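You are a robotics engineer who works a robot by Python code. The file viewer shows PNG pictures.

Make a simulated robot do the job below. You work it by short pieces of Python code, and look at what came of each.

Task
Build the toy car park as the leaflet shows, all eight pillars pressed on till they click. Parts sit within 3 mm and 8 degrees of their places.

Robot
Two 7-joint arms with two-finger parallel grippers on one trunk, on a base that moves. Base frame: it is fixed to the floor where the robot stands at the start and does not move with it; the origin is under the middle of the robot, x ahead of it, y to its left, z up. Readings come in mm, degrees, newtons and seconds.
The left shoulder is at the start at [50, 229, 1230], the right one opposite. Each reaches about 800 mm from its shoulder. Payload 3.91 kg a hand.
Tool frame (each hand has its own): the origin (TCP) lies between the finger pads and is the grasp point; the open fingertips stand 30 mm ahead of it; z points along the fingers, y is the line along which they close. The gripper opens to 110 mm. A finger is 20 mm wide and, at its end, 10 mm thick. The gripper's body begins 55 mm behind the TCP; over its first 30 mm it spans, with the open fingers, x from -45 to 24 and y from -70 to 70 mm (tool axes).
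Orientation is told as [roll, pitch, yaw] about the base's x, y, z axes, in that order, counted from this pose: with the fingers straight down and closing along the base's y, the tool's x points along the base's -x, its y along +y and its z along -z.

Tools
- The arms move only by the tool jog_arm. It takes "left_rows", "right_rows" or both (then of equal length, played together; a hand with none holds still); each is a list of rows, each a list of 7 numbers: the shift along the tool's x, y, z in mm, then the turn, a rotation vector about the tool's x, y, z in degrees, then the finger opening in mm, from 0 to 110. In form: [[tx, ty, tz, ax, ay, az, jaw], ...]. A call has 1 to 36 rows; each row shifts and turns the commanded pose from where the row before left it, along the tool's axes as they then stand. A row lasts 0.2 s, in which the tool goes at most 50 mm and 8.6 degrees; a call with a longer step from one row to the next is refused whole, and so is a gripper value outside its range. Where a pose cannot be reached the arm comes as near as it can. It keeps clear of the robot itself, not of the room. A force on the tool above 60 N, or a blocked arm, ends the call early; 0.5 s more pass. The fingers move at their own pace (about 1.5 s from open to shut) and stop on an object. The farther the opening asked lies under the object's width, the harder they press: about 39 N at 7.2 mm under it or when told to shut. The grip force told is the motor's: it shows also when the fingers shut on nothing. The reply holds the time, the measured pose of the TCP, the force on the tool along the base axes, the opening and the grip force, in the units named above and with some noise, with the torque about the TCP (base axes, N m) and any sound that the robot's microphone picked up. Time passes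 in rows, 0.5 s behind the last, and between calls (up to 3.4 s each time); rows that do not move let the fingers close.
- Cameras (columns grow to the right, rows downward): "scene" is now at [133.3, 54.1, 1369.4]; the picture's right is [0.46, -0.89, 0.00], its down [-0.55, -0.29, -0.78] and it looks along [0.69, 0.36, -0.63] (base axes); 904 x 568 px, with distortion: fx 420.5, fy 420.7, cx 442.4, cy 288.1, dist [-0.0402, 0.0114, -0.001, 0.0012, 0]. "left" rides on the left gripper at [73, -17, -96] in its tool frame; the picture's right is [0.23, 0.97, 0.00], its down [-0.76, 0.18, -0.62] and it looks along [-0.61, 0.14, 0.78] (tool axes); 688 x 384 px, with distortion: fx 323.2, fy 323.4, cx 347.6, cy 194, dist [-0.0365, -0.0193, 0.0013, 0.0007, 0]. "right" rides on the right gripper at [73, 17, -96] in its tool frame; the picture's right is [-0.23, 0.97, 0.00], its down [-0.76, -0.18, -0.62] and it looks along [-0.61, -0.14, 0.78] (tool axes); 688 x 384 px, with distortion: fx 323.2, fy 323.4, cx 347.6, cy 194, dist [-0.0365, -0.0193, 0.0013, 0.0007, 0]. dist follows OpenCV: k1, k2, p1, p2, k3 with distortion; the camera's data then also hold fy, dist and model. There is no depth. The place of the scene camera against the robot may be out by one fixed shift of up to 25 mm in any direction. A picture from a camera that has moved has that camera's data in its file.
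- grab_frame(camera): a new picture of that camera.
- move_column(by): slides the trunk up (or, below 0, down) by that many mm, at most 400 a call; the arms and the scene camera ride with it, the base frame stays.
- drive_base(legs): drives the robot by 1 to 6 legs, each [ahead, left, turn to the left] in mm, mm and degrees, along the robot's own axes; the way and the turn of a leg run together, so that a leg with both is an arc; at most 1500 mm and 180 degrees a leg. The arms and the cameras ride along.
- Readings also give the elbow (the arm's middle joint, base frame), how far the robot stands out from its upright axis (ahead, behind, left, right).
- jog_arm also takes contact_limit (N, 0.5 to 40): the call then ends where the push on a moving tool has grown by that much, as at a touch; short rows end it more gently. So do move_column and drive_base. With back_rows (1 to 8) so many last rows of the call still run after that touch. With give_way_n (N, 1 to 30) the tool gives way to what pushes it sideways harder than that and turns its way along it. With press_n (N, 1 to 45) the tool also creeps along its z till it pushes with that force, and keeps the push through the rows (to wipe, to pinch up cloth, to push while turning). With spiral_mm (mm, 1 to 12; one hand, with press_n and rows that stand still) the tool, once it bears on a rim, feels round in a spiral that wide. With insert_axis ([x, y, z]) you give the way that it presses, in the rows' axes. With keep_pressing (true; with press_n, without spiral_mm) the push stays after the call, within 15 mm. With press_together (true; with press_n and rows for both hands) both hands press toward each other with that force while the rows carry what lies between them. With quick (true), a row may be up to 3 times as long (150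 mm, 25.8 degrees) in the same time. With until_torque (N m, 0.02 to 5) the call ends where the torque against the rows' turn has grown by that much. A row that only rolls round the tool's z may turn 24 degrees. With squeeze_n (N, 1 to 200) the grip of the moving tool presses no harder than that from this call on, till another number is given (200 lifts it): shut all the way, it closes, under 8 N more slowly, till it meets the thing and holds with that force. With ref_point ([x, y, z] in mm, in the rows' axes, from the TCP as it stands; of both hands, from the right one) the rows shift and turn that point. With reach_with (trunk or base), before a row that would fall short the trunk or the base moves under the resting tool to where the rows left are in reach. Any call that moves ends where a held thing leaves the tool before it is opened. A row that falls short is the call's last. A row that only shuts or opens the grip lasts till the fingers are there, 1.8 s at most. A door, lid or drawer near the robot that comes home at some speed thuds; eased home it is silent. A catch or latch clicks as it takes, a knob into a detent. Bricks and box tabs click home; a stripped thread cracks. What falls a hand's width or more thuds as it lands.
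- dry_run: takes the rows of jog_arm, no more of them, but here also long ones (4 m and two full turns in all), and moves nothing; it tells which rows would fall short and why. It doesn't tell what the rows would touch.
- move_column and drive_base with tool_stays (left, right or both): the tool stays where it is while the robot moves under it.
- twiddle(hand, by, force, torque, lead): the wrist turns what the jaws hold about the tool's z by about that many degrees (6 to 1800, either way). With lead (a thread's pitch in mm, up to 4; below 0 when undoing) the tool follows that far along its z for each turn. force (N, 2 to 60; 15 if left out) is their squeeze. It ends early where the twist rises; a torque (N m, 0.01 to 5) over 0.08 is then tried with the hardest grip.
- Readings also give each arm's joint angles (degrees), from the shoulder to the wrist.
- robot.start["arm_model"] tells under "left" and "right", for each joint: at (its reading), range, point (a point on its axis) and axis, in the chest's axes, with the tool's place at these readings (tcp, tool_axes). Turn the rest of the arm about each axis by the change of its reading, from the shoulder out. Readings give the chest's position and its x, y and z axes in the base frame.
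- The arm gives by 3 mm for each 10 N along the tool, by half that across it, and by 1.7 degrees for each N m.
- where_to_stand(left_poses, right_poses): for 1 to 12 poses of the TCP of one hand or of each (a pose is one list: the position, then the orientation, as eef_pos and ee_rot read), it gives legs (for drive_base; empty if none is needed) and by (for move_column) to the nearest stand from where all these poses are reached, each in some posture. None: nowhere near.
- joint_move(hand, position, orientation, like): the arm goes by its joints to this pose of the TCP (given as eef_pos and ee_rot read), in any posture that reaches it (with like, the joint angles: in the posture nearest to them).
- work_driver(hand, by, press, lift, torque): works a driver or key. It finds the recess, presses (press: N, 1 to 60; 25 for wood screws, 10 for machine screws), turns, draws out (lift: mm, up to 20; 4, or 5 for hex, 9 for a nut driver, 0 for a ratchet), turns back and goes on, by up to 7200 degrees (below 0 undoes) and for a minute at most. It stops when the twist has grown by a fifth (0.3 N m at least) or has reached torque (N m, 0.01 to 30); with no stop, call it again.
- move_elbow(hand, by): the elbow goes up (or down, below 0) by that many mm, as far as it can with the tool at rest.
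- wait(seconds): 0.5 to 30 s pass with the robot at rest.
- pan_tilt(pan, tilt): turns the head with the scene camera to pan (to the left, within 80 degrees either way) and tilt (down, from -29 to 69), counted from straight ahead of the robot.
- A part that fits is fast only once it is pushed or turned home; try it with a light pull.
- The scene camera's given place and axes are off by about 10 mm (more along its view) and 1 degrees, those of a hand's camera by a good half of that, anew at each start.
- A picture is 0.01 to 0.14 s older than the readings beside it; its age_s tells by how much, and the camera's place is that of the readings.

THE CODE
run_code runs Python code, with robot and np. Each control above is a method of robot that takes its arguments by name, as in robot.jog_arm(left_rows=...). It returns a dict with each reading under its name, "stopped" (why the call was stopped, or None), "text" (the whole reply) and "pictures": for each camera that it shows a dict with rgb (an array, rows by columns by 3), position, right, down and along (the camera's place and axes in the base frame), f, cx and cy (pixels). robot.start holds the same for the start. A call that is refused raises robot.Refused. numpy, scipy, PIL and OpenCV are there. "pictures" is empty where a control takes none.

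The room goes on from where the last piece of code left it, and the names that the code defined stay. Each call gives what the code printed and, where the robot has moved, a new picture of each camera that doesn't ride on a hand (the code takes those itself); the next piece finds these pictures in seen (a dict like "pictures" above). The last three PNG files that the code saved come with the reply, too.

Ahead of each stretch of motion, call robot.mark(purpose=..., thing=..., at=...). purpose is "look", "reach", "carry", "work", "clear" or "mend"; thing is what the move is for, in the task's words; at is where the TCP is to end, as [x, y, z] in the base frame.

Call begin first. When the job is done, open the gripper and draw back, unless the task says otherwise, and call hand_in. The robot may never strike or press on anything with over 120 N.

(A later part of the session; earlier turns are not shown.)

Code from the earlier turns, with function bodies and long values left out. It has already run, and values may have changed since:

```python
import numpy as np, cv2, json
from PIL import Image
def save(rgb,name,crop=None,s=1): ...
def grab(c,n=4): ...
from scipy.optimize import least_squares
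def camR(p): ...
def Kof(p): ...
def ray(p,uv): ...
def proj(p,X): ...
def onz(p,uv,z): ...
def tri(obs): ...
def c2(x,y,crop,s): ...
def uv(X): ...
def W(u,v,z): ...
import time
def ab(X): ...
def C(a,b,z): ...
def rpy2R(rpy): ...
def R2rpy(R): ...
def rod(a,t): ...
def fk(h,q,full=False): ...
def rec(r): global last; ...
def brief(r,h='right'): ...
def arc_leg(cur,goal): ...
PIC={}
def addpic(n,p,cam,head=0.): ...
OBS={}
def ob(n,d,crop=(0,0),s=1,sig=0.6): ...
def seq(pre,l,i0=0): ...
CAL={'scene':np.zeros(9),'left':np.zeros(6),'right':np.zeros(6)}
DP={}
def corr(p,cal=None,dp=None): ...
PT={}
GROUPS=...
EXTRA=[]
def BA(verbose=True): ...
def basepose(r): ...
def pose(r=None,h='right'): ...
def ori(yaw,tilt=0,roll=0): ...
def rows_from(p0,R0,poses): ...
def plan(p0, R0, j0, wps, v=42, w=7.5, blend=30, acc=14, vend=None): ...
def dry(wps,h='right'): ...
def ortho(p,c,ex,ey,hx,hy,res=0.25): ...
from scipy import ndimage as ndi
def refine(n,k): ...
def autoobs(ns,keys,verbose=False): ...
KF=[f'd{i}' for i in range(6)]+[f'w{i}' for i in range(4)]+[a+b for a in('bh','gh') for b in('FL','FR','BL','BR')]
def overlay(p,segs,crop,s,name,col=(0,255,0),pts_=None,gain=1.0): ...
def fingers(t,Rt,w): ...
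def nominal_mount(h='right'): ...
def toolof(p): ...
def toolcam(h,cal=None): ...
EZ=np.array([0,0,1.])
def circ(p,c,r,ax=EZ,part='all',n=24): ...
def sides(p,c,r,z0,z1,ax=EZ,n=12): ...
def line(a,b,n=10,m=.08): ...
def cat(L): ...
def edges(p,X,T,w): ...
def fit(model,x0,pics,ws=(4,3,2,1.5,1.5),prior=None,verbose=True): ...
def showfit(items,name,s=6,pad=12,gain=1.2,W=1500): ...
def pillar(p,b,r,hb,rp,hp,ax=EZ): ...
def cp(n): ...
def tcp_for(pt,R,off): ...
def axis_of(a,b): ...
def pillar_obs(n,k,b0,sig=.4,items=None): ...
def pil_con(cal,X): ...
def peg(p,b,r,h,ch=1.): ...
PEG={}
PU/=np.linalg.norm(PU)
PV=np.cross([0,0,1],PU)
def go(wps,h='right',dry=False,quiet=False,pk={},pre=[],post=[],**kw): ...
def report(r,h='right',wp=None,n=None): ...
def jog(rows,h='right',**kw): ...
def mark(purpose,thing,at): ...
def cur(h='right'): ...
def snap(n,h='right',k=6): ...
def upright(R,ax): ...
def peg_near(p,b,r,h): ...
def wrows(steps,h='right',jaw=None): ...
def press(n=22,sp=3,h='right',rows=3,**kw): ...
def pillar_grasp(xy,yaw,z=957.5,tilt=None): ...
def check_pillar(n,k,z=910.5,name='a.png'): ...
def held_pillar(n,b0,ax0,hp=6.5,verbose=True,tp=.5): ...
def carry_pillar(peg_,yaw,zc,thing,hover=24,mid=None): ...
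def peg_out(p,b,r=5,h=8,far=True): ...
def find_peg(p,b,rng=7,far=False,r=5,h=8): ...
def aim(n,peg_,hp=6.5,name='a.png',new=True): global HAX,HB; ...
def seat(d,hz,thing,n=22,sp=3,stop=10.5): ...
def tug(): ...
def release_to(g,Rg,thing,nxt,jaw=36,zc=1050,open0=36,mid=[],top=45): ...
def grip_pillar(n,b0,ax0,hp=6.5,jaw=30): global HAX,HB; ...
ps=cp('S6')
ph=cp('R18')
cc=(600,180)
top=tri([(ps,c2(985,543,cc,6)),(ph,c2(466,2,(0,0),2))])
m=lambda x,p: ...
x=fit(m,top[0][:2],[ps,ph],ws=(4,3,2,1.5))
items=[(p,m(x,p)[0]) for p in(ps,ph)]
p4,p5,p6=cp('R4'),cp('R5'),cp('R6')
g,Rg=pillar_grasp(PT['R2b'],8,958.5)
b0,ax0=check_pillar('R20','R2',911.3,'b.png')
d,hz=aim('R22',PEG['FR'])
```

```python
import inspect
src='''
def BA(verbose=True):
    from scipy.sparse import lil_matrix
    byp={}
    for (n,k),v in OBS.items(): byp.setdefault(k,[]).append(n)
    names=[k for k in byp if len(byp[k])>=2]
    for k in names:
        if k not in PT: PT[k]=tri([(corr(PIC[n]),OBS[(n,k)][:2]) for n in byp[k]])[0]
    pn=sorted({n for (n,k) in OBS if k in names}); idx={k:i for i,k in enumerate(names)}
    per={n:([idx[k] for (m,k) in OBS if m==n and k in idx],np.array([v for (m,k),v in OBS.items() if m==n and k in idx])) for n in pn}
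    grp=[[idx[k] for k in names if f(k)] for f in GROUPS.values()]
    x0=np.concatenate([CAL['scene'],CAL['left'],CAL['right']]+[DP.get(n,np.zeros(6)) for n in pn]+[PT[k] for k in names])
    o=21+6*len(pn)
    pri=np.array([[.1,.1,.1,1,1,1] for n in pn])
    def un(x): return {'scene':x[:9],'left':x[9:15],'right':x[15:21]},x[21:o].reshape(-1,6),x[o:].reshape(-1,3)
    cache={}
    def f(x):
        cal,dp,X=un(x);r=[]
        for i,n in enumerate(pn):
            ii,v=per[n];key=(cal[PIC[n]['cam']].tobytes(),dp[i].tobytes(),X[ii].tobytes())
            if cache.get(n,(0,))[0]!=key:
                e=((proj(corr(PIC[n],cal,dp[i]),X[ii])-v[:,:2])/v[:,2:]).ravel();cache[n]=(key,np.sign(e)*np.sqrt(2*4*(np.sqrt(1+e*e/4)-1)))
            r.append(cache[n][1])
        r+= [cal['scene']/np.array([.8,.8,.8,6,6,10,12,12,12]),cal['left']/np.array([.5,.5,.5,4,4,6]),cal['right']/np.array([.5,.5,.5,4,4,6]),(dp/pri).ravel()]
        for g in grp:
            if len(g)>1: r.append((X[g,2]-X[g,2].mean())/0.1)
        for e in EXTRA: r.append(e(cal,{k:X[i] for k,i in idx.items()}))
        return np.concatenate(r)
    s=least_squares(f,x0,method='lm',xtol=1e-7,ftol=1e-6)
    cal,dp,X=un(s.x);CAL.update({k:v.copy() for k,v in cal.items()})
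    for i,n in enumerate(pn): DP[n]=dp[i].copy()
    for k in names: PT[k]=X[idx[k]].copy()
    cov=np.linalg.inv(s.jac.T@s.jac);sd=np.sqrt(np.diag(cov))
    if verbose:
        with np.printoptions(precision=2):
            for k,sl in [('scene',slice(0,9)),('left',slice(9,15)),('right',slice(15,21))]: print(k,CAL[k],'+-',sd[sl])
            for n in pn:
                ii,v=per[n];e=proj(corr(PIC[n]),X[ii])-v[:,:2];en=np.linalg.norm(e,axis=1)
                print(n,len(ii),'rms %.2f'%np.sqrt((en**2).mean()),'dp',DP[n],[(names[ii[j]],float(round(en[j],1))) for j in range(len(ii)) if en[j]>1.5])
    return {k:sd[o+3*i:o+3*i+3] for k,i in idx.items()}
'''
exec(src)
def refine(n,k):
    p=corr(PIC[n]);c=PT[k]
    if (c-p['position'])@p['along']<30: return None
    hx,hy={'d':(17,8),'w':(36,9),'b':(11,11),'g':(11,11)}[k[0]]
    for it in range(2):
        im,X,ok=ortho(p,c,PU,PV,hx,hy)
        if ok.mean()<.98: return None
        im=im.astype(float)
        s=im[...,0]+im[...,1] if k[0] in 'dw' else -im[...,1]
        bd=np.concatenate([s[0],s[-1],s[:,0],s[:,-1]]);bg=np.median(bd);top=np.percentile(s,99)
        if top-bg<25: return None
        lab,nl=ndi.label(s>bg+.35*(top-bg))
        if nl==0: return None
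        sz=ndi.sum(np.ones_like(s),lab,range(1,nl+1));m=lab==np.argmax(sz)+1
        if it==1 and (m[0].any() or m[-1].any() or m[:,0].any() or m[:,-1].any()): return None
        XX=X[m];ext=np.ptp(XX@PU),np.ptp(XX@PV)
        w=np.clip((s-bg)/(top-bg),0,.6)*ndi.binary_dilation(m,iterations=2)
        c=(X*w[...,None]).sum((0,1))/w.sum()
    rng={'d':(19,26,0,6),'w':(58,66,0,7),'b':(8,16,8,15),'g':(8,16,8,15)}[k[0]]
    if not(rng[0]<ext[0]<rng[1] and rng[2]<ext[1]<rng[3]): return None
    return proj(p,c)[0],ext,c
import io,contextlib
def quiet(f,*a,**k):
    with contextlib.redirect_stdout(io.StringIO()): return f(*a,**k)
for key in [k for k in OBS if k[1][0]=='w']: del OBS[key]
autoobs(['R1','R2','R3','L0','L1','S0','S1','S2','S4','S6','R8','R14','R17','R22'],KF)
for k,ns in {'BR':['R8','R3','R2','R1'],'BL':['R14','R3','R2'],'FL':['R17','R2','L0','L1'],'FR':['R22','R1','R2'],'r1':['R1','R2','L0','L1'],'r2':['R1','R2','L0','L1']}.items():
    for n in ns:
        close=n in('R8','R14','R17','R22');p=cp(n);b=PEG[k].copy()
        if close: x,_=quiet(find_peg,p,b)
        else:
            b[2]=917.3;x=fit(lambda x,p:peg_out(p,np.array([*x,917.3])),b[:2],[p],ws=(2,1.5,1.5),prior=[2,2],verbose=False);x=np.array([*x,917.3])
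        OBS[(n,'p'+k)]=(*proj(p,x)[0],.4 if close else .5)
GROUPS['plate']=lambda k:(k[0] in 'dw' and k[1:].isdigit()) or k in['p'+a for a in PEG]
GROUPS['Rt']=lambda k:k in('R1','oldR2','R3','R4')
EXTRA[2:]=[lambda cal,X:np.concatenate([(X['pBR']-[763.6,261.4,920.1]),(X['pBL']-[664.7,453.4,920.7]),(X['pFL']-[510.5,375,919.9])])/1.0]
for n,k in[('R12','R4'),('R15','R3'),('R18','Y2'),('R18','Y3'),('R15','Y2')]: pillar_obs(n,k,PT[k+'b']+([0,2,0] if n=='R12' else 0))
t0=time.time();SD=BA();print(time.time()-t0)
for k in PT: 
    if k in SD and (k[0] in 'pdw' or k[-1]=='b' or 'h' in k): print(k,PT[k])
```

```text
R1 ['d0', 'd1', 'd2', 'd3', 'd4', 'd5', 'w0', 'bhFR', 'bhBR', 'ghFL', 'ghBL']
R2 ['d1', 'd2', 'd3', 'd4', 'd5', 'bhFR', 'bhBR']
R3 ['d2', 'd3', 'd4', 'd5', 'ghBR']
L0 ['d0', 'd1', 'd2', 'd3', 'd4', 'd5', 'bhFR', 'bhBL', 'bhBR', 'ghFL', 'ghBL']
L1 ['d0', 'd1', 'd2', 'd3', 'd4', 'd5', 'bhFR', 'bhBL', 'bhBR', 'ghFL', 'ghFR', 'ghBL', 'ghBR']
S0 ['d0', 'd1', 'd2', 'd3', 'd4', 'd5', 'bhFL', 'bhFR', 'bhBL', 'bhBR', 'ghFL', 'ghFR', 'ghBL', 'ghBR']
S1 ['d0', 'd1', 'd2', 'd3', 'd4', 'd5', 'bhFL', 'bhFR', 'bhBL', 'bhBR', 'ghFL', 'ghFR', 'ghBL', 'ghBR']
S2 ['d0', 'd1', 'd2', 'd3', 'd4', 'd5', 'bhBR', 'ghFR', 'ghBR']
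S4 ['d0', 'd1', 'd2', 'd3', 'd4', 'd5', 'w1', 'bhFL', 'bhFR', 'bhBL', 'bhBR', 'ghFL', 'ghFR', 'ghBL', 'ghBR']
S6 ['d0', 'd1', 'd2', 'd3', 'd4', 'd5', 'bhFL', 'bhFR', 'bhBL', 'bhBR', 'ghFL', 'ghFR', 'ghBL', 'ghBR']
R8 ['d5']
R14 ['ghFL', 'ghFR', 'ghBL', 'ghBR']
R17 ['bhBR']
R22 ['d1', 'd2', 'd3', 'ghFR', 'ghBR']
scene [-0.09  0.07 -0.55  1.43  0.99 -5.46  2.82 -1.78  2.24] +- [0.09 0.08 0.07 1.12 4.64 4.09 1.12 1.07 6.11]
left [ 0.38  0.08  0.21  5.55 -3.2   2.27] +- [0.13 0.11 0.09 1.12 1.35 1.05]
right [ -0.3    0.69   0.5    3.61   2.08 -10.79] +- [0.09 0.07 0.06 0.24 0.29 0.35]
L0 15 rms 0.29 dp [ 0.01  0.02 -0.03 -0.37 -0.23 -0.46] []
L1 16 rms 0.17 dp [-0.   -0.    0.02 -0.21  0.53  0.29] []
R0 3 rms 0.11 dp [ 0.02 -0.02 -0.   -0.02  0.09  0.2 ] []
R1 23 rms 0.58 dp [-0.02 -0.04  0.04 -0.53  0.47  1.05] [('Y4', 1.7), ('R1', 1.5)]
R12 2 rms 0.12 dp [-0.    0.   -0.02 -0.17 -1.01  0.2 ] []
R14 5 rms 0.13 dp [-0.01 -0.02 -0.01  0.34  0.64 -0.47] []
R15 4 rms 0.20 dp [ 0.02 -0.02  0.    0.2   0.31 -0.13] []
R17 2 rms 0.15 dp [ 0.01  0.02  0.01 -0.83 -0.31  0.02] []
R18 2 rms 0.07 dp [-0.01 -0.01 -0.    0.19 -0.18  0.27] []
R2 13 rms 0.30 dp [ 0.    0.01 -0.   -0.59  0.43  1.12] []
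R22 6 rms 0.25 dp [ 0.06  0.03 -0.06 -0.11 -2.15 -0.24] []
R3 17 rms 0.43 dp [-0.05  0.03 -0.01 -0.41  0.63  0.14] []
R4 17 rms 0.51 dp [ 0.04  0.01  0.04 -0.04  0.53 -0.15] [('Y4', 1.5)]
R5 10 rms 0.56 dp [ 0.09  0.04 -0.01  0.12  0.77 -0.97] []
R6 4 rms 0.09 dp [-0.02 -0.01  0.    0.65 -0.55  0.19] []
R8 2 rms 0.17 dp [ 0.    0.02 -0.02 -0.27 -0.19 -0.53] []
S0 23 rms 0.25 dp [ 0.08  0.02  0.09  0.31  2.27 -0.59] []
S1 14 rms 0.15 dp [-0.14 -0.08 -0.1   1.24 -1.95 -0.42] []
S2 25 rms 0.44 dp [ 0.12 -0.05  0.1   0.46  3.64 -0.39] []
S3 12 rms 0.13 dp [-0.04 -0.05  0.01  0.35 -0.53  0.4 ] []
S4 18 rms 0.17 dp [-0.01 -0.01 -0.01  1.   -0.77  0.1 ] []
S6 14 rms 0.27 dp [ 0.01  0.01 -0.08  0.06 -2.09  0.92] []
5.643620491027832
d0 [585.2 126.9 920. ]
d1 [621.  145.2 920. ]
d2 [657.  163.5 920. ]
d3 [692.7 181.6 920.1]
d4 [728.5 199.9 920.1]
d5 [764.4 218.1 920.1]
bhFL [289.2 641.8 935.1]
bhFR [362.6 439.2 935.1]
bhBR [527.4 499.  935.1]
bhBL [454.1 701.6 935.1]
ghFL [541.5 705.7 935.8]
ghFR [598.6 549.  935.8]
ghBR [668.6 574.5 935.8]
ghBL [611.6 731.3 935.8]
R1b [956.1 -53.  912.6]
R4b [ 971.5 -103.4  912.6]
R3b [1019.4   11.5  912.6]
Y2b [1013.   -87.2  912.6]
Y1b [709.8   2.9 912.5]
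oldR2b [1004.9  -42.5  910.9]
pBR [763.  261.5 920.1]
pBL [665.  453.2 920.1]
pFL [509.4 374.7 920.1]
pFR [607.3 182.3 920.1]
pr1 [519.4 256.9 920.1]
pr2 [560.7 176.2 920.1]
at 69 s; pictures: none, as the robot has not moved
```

```python
r=seat(np.array([1.6,3.2]),hz,'red pillar')
assert 'snap' in r['text']
print(tug())
for k in PEG: PEG[k]=PT['p'+k].copy()
PU=PT['d5']-PT['d0'];PU[2]=0;PU/=np.linalg.norm(PU);PV=np.cross([0,0,1],PU);print(np.degrees(np.arctan2(PU[1],PU[0])))
for k in PEG: print(k,PEG[k],(PEG[k]-PEG['FL'])@PU,(PEG[k]-PEG['FL'])@PV)
a=overlay(cp('S2'),[],(420,180,600,330),8,'a.png',gain=1.3)
overlay(cp('R3'),[],(0,0,230,270),5,'b.png');overlay(cp('R1'),[],(0,80,230,280),5,'c.png')
```

```text
t 69.6 stop None | pos [604.6, 181.4, 990.5] rot [0.0, -19.9, 42.2] F [0.5, -0.5, -0.3] T [0.0, 0.0, 0.01] w 20.3 g 39.0 q [62.9, 81.1, -76.2, 137.6, -122.4, 82.3, -94.1] elb [717.5, -117.9, 1203.5]
  cam-tool [604.4 180.6 990.5] [  0.1 -19.9  42.2]
t 72.3 stop stopped in row 3 (right hand): it sank and bears again, or is held from two sides; the commanded pose is now the measured one | pos [604.0, 180.8, 980.5] rot [0.0, -20.2, 42.2] F [-0.5, 0.1, 2.6] T [-0.01, 0.02, 0.0] w 20.3 g 39.1 q [61.3, 80.5, -77.0, 137.0, -124.9, 81.3, -93.3] elb [715.4, -113.9, 1201.5]
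  cam-tool [604.3 181.3 980.6] [ -0.  -20.3  42.2]
   ['the right tool went since the first touch: [-0.1, 0.3, -0.8]', 'heard: snap', 'stopped in row 3 (right hand): it sank and bears again, or is held from two sides; the commanded pose is now the measured one']
foot [608.5 184.3 920.2]
t 74.4 stop stopped in row 6 (right hand): the force on the tool changed by as much as was asked; the commanded pose now lies on the row's line, as far along as the tool got | pos [605.6, 180.7, 981.8] rot [0.0, -20.2, 42.3] F [-0.4, -1.0, -5.3] T [0.01, 0.06, 0.0] w 20.3 g 39.5 q [61.3, 80.6, -76.7, 136.8, -124.3, 81.2, -93.9] elb [716.5, -113.7, 1201.8]
  cam-tool [605.6 181.6 981.4] [ -0.  -20.1  42.4]
   ["stopped in row 6 (right hand): the force on the tool changed by as much as was asked; the commanded pose now lies on the row's line, as far along as the tool got"]
rose 0.7605973345177972
True
26.97679275619607
FL [509.4 374.7 920.1] 0.0 0.0
r1 [519.4 256.9 920.1] -44.54108717756593 -109.49005981385399
r2 [560.7 176.2 920.1] -44.3629359926257 -200.20389142296912
FR [607.3 182.3 920.1] -0.08184379573599736 -215.8891907707658
BR [763.  261.5 920.1] 174.66774089781543 -215.94694265211675
BL [665.  453.2 920.1] 174.22862015867614 -0.6256147572241479
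at 74 s; pictures: scene, a.png, b.png, c.png
```

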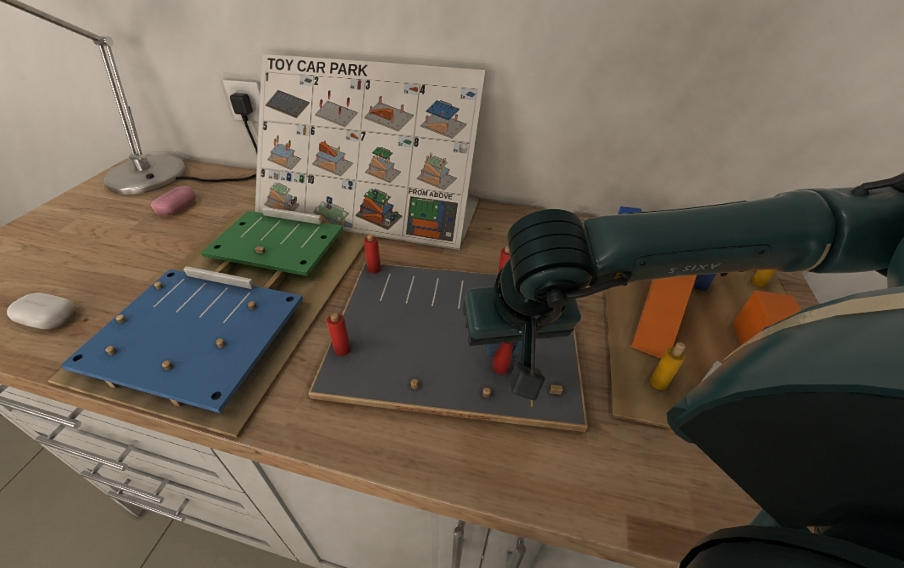

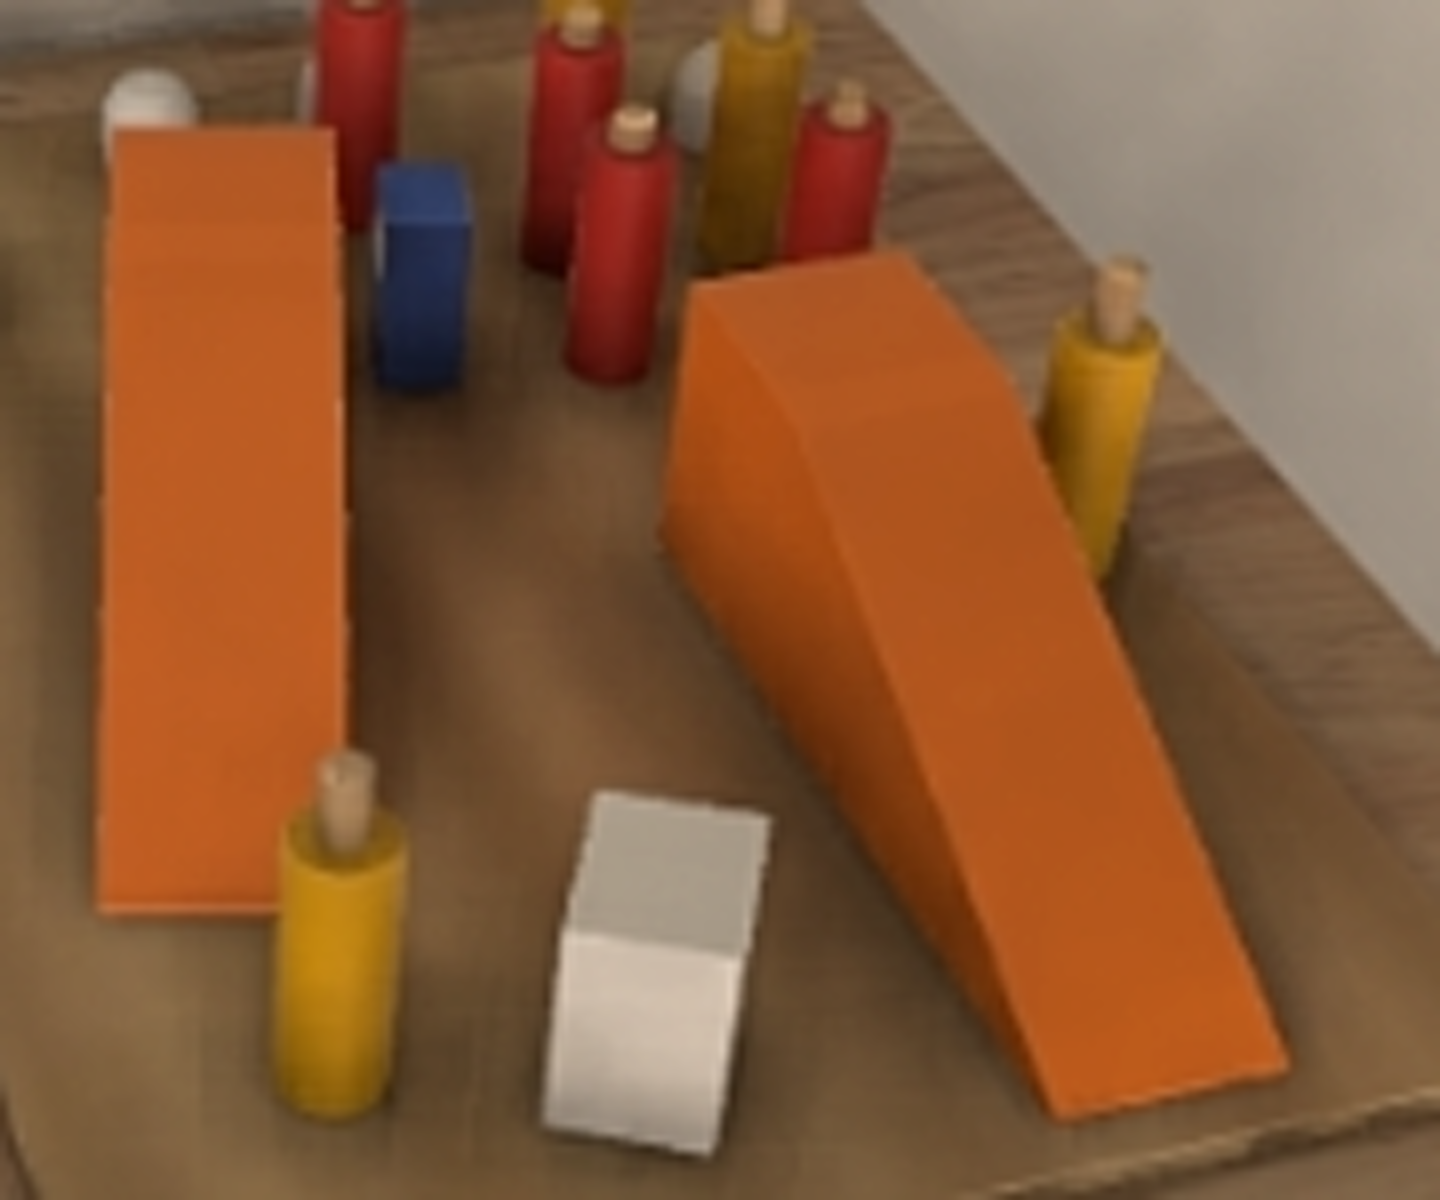

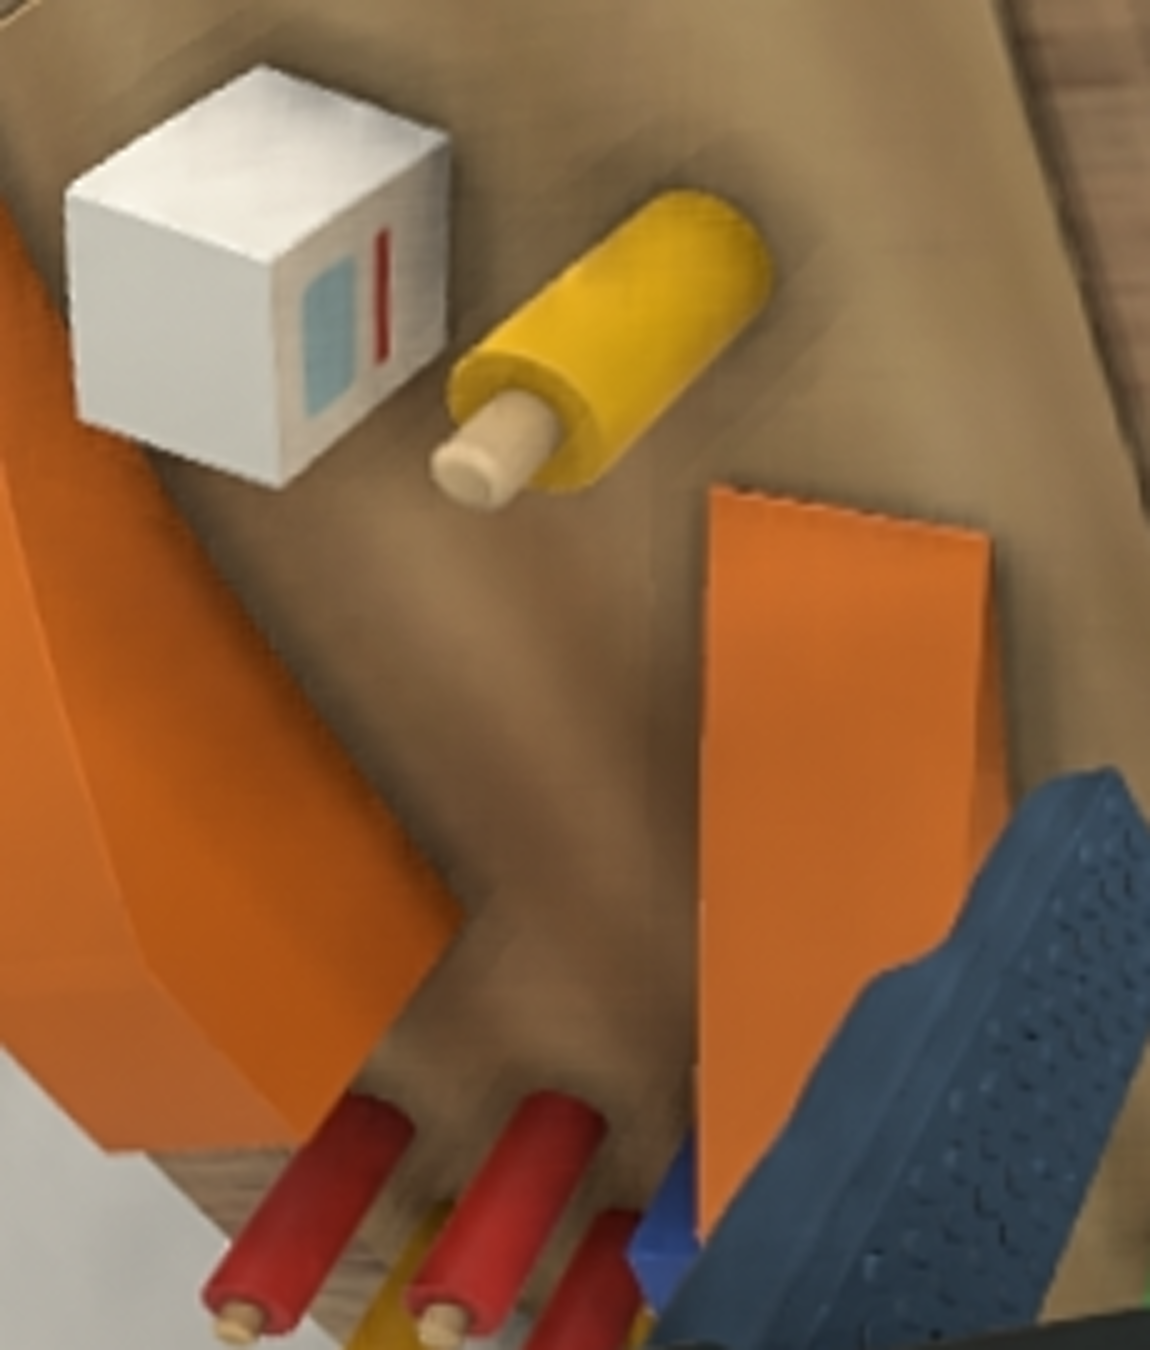

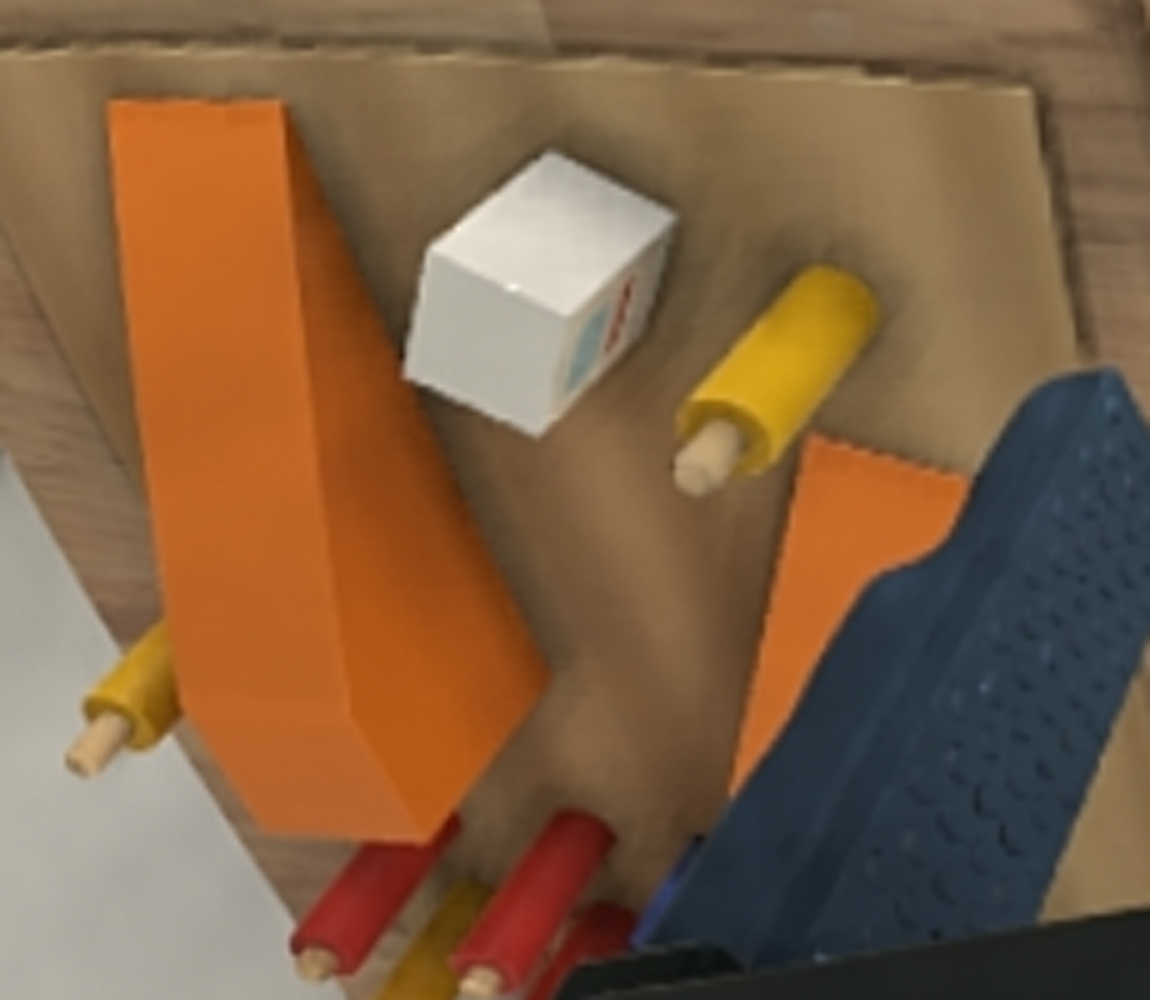

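```python
ZT=912.2
def prism_edges(p,V,faces,n=12,skip=()):
    # V: vertices, faces: outward-ordered index lists; returns edges of faces that face the camera
    c=V.mean(0);E=set()
    for f in faces:
        nr=np.cross(V[f[1]]-V[f[0]],V[f[2]]-V[f[1]]);nr*=np.sign(nr@(V[f].mean(0)-c))
        if nr@(p['position']-V[f[0]])>0:
            for i in range(len(f)): E.add(tuple(sorted((f[i],f[(i+1)%len(f)]))))
    return sorted(e for e in E if e not in skip)
def extrude(prof,w):
    n=len(prof);V=np.array([[a,s*w/2,z] for s in(1,-1) for a,z in prof])
    F=[list(range(n)),list(range(n,2*n))]+[[i,(i+1)%n,(i+1)%n+n,i+n] for i in range(n)];return V,F
def Rz(d): return rod(EZ,np.radians(d))
def ramp_geo(L,W,Hh,fl,toe=1.0): return extrude([(0,0),(-L,0),(-L,toe),(-fl,Hh),(0,Hh)],W)   # x toward the high end
def solid(p,V,F,E,sp=8):
    return cat([line(V[a],V[b],E[(a,b)]) for a,b in E])
def edge_set(p,V,F,sp=7,minlen=3):
    return {e:max(2,int(np.linalg.norm(V[e[0]]-V[e[1]])/sp)) for e in prism_edges(p,V,F) if np.linalg.norm(V[e[0]]-V[e[1]])>minlen}
def fit_solid(geo,x0,pics,name=None,s=3,sp=7,**kw):
    ES={id(p):edge_set(p,*geo(np.array(x0,float)),sp) for p in pics}
    m=lambda x,p:solid(p,*geo(x),ES[id(p)])
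    x=fit(m,x0,pics,**kw)
    if name: showfit([(p,m(x,p)[0]) for p in pics],name,s=s,pad=6)
    return x
def gramp(x):
    V,F=ramp_geo(*x[3:7]);return V@Rz(x[2]).T+[x[0],x[1],ZT],F
xa=fit_solid(gramp,[939.5,41.5,5,190,50,68,40],[cp(n) for n in['S2','S4','R3','R4','R5']],'a.png',ws=(6,4,3,2,1.5))
xb=fit_solid(gramp,[893,-87,20.5,190,50,68,40],[cp(n) for n in['S2','R1','R3','R4','R6']],'b.png',ws=(6,4,3,2,1.5))
```

```text
[939.86  40.64   4.44 188.24  49.86  69.21  50.23] +- [0.14 0.08 0.04 0.19 0.07 0.13 0.66] [('S2', 67, 84), ('S4', 91, 120), ('R3', 64, 120), ('R4', 30, 113), ('R5', 25, 113)]
[893.65 -86.77  21.42 189.51  49.97  68.16  47.48] +- [0.12 0.11 0.06 0.16 0.1  0.14 0.46] [('S2', 109, 120), ('R1', 109, 120), ('R3', 50, 120), ('R4', 20, 113), ('R6', 12, 113)]
Traceback (most recent call last):
  File "code44", line 28, in <module>
    xb=fit_solid(gramp,[893,-87,20.5,190,50,68,40],[cp(n) for n in['S2','R1','R3','R4','R6']],'b.png',ws=(6,4,3,2,1.5))
  File "code44", line 23, in fit_solid
    if name: showfit([(p,m(x,p)[0]) for p in pics],name,s=s,pad=6)
             ~~~~~~~^^^^^^^^^^^^^^^^^^^^^^^^^^^^^^^^^^^^^^^^^^^^^^
  File "code18", line 47, in showfit
    for q in (u-lo+.5)*s-.5: cv2.circle(im,tuple(np.round(q*16).astype(int).tolist()),24,(0,255,0),-1,cv2.LINE_AA,4)
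                             ~~~~~~~~~~^^^^^^^^^^^^^^^^^^^^^^^^^^^^^^^^^^^^^^^^^^^^^^^^^^^^^^^^^^^^^^^^^^^^^^^^^^^^^
cv2.error: OpenCV(4.12.0) :-1: error: (-5:Bad argument) in function 'circle'
> Overload resolution failed:
>  - Can't parse 'center'. Sequence item with index 0 has a wrong type
>  - Can't parse 'center'. Sequence item with index 0 has a wrong type
at 74 s; pictures: a.png
```

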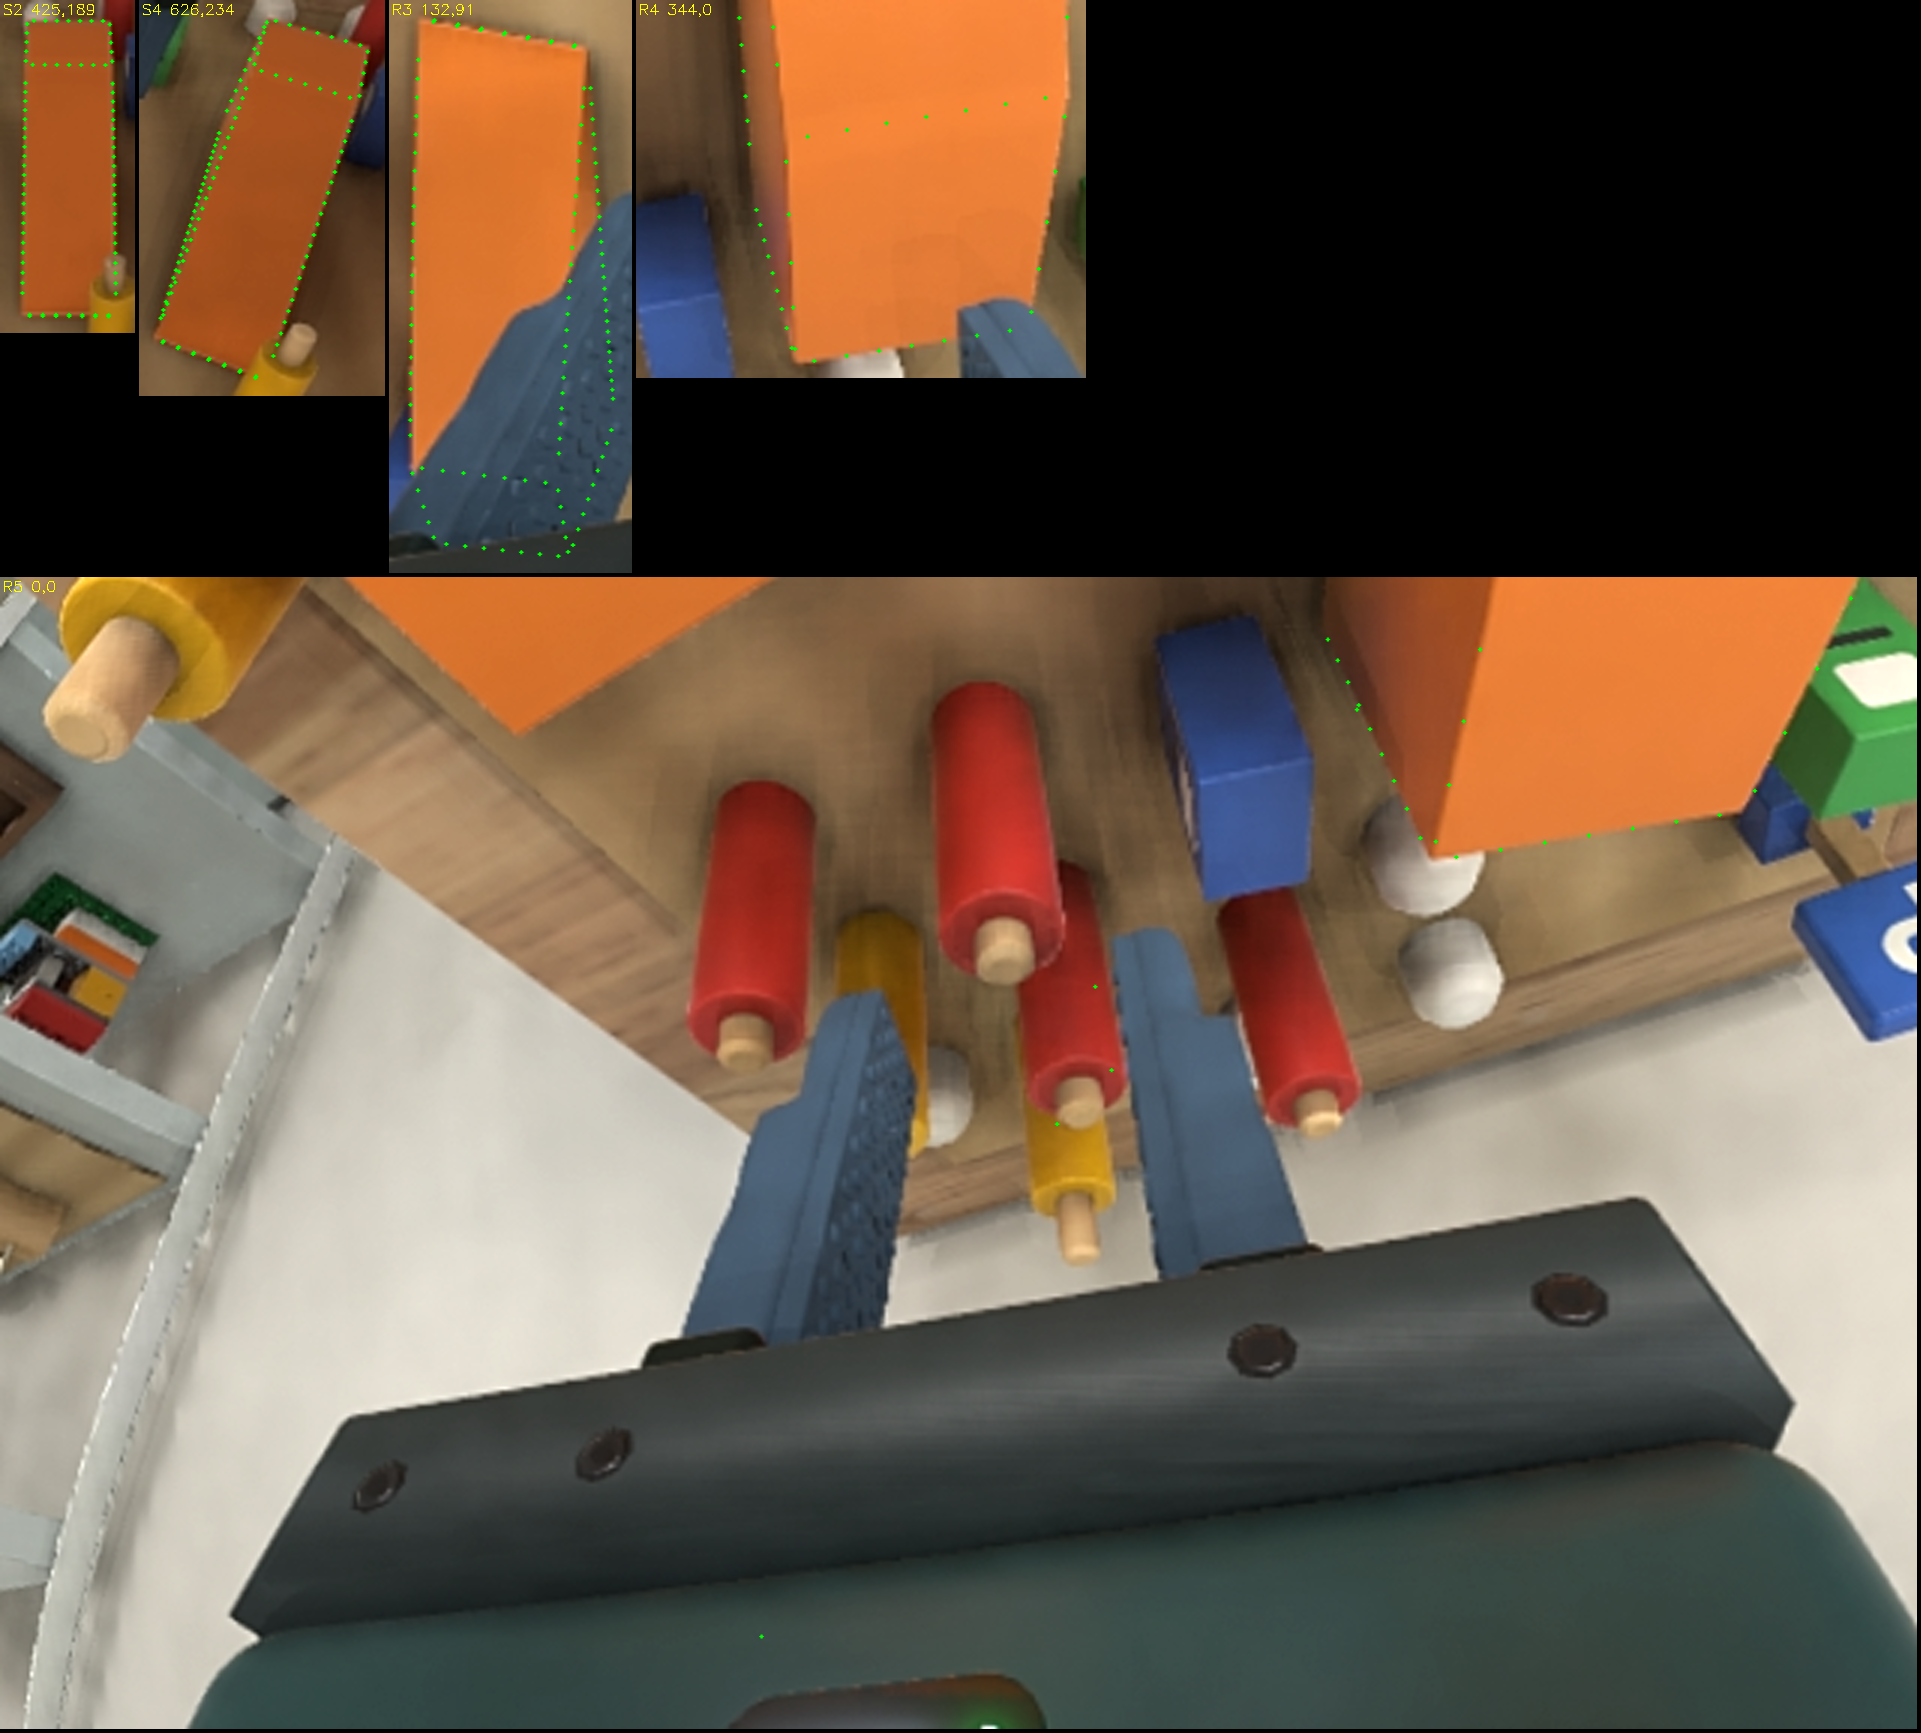

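```python
def proj(p,X):
    X=np.atleast_2d(X).astype(float); c=(X-p['position'])@camR(p);z=np.maximum(c[:,2],1.)
    x=c[:,0]/z;y=c[:,1]/z;k1,k2,p1,p2,k3=p['dist'];r2=np.minimum(x*x+y*y,2.2)
    g=1+k1*r2+k2*r2*r2;f=r2/np.maximum(x*x+y*y,1e-12)
    xd=x*g+f*(2*p1*x*y+p2*(r2/np.maximum(f,1e-12)+2*x*x)); yd=y*g+f*(p1*(r2/np.maximum(f,1e-12)+2*y*y)+2*p2*x*y)
    return np.clip(np.stack([p['f']*xd+p['cx'],p['fy']*yd+p['cy']],1),-3000,3000)
def showfit(items,name,s=6,pad=12,gain=1.2,W=1500):
    tiles=[]
    for p,X in items:
        u=proj(p,X);Hh,Ww=p['rgb'].shape[:2];u=u[(u[:,0]>-5)&(u[:,1]>-5)&(u[:,0]<Ww+5)&(u[:,1]<Hh+5)]
        if not len(u): continue
        lo=np.clip(np.floor(u.min(0))-pad,0,[Ww-8,Hh-8]).astype(int);hi=np.clip(np.ceil(u.max(0))+pad,8,[Ww,Hh]).astype(int)
        im=cv2.resize(np.clip(p['rgb'][lo[1]:hi[1],lo[0]:hi[0]]*gain,0,255).astype(np.uint8),None,fx=s,fy=s,interpolation=cv2.INTER_CUBIC)
        for q in (u-lo+.5)*s-.5: cv2.circle(im,tuple(np.round(q*16).astype(int).tolist()),24,(0,255,0),-1,cv2.LINE_AA,4)
        cv2.putText(im,f"{p.get('name')} {lo[0]},{lo[1]}",(2,14),0,.5,(255,255,0),1);tiles.append(im)
    rows=[[]]
    for t in tiles:
        if rows[-1] and sum(x.shape[1]+4 for x in rows[-1])+t.shape[1]>W: rows.append([])
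        rows[-1].append(t)
    Wm=max(sum(x.shape[1]+4 for x in r) for r in rows);out=[]
    for r in rows:
        c=np.zeros((max(x.shape[0] for x in r)+4,Wm,3),np.uint8);o=0
        for x in r: c[:x.shape[0],o:o+x.shape[1]]=x;o+=x.shape[1]+4
        out.append(c)
    Image.fromarray(np.vstack(out)).save(name)
O_=PEG['FL'].copy()
def PL(u,v,z=0): return O_+u*PU+v*PV+z*EZ
def toPL(X): d=np.array(X)-O_;return np.array([d@PU,d@PV,d[2]])
def rect(x,p): 
    c=[PL(x[0],x[2]),PL(x[0],x[3]),PL(x[1],x[3]),PL(x[1],x[2])];return cat([line(c[i],c[(i+1)%4],40) for i in range(4)])
ps=[cp(n) for n in['R1','R2','R3','R8','R14','L0']]
xr=fit(rect,[-68,193,18,-319],ps,ws=(3,2,1.5));showfit([(p,rect(xr,p)[0]) for p in ps[3:5]],'b.png',s=2)
# leaflet top view
p=cp('R14');cs=[(915,255),(1185,280),(1146,481),(885,431)];cs=[(687-c2(*c,(0,0),2)[0],383-c2(*c,(0,0),2)[1]) for c in cs]
def und(p,u): return cv2.undistortPointsIter(np.array([u],float),Kof(p),np.array(p['dist']),None,None,(3,50,1e-10))[0]
def leaf(p,cs,name):
    Hm=cv2.getPerspectiveTransform(np.float32([[-20,195],[320,195],[320,-70],[-20,-70]]),np.float32(und(p,cs)))
    gx,gy=np.meshgrid(np.arange(-40,340,.25),np.arange(215,-90,-.25));q=np.stack([gx,gy,np.ones_like(gx)],-1)@Hm.T
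    u=proj(p,p['position']+(q/q[...,2:]).reshape(-1,3)*100@camR(p).T).reshape(*gx.shape,2).astype(np.float32)
    im=cv2.remap(p['rgb'],u[...,0],u[...,1],cv2.INTER_CUBIC)
    if name: save(im,name)
    return im
LEAF=leaf(p,cs,'a.png')
```

```text
[ -72.28  190.31   18.14 -319.98] +- [0.06 0.04 0.05 0.05] [('R1', 108, 160), ('R2', 116, 160), ('R3', 89, 160), ('R8', 45, 160), ('R14', 26, 160), ('L0', 128, 160)]
Traceback (most recent call last):
  File "code45", line 43, in <module>
    LEAF=leaf(p,cs,'a.png')
  File "code45", line 37, in leaf
    Hm=cv2.getPerspectiveTransform(np.float32([[-20,195],[320,195],[320,-70],[-20,-70]]),np.float32(und(p,cs)))
cv2.error: OpenCV(4.12.0) /io/opencv/modules/imgproc/src/imgwarp.cpp:3565: error: (-215:Assertion failed) src.checkVector(2, CV_32F) == 4 && dst.checkVector(2, CV_32F) == 4 in function 'getPerspectiveTransform'
at 74 s; pictures: b.png
```

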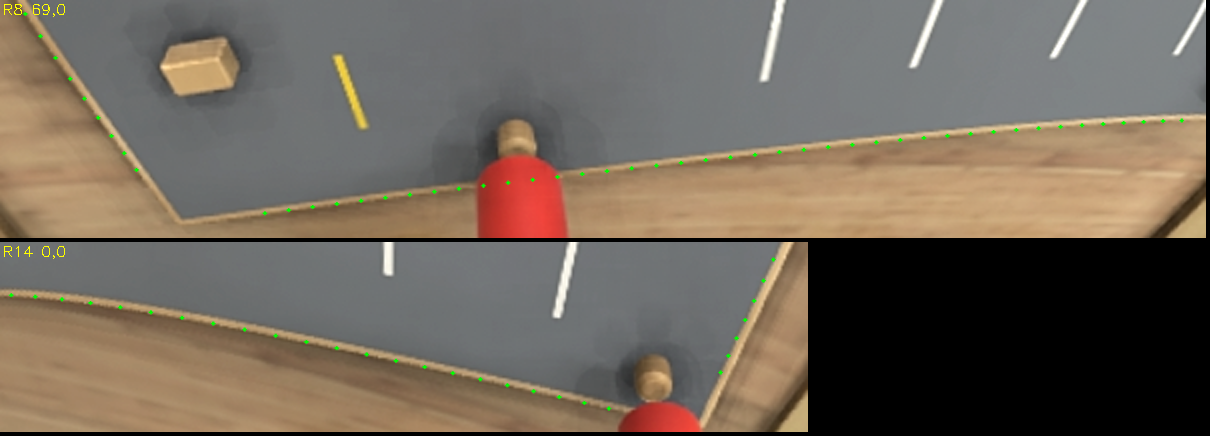

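```python
def und(p,u): return cv2.undistortPointsIter(np.array(u,float).reshape(-1,1,2),Kof(p),np.array(p['dist']),None,None,(3,50,1e-10))[:,0]
def leaf(p,cs,name):
    Hm=cv2.getPerspectiveTransform(np.float32([[-18,190],[320,190],[320,-72],[-18,-72]]),np.float32(und(p,cs)))
    gx,gy=np.meshgrid(np.arange(-40,340,.25),np.arange(210,-90,-.25));q=np.stack([gx,gy,np.ones_like(gx)],-1)@Hm.T
    u=proj(p,p['position']+(q/q[...,2:]).reshape(-1,3)*100@camR(p).T).reshape(*gx.shape,2).astype(np.float32)
    im=cv2.remap(p['rgb'],u[...,0],u[...,1],cv2.INTER_CUBIC)
    if name: save(im,name)
    return im
LEAF=leaf(p,cs,'a.png')
def prof_edges(im,row=None,col=None,w=12):
    pr=(im[int((210-row)*4)-w:int((210-row)*4)+w].mean(0) if row is not None else im[:,int((col+40)*4)-w:int((col+40)*4)+w].mean(1))
    g=np.linalg.norm(ndi.gaussian_filter1d(pr,3,axis=0,order=1),axis=1)
    i=[k for k in range(1,len(g)-1) if g[k]>g[k-1] and g[k]>=g[k+1] and g[k]>1.5]
    return [(round(k/4-40,1) if row is not None else round(210-k/4,1),round(float(g[k]),1)) for k in i]
for r_ in[-55,-35,25,0,178]: print('row',r_,prof_edges(LEAF,row=r_))
for c_ in[60,180,285]: print('col',c_,prof_edges(LEAF,col=c_))
```

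```text
row -55 [(-38.8, 2.8), (-21.2, 10.2), (30.8, 1.7), (34.8, 3.8), (219.5, 3.5), (311.5, 2.0), (318.2, 15.5), (337.8, 4.4)]
row -35 [(-38.8, 3.3), (-22.0, 10.3), (30.8, 2.3), (34.5, 4.2), (221.0, 3.8), (251.2, 2.9), (255.2, 2.2), (265.0, 9.9), (302.2, 9.8), (312.2, 3.2), (318.0, 14.1), (337.5, 3.8)]
row 25 [(-38.2, 3.2), (-20.8, 10.2), (-7.8, 2.8), (14.2, 3.6), (16.8, 4.2), (201.8, 4.4), (205.5, 3.3), (226.8, 3.5), (312.8, 2.4), (319.0, 14.0), (338.2, 4.0)]
row 0 [(-39.0, 2.8), (-27.2, 1.7), (-22.0, 10.5), (-10.2, 1.5), (-3.8, 2.7), (7.2, 1.8), (15.0, 1.8), (201.5, 3.3), (207.2, 2.3), (213.0, 2.7), (217.0, 2.7), (221.2, 3.8), (227.2, 3.3), (231.0, 2.7), (251.2, 2.5), (256.8, 3.2), (312.0, 2.1), (319.2, 14.0), (338.2, 4.1)]
row 178 [(-38.8, 5.6), (-19.0, 9.9), (-13.0, 1.6), (-7.8, 2.4), (149.2, 2.6), (188.0, 2.1), (192.0, 2.6), (209.5, 3.2), (213.8, 1.8), (218.2, 3.0), (223.5, 3.4), (229.2, 4.0), (232.8, 2.5), (314.5, 2.4), (321.0, 12.3), (338.8, 1.8)]
col 60 [(194.0, 11.8), (186.8, 11.9), (180.8, 9.8), (54.8, 2.1), (47.5, 5.3), (0.2, 5.6), (-4.5, 3.9), (-10.5, 3.6), (-15.5, 4.3), (-63.2, 6.4), (-70.8, 12.8), (-75.8, 1.7), (-80.2, 4.0), (-86.5, 5.1)]
col 180 [(193.2, 14.3), (185.8, 4.3), (159.2, 2.3), (154.5, 8.0), (138.2, 5.6), (135.5, 6.1), (131.0, 1.7), (79.0, 6.8), (67.2, 3.3), (63.0, 6.8), (52.2, 3.8), (45.8, 4.9), (-0.5, 4.8), (-4.0, 3.7), (-13.0, 4.2), (-17.5, 6.0), (-64.8, 5.3), (-70.8, 12.8), (-81.5, 6.3), (-87.8, 3.5)]
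col 285 [(197.8, 1.6), (193.0, 11.6), (186.2, 2.7), (155.2, 2.2), (150.2, 2.2), (133.5, 1.7), (129.8, 1.5), (82.8, 2.7), (79.2, 2.5), (64.5, 1.8), (59.2, 1.8), (-12.2, 9.0), (-41.2, 8.2), (-66.5, 2.6), (-73.5, 12.3), (-78.2, 1.5), (-84.2, 4.6), (-88.5, 5.8)]
at 74 s; pictures: a.png
```

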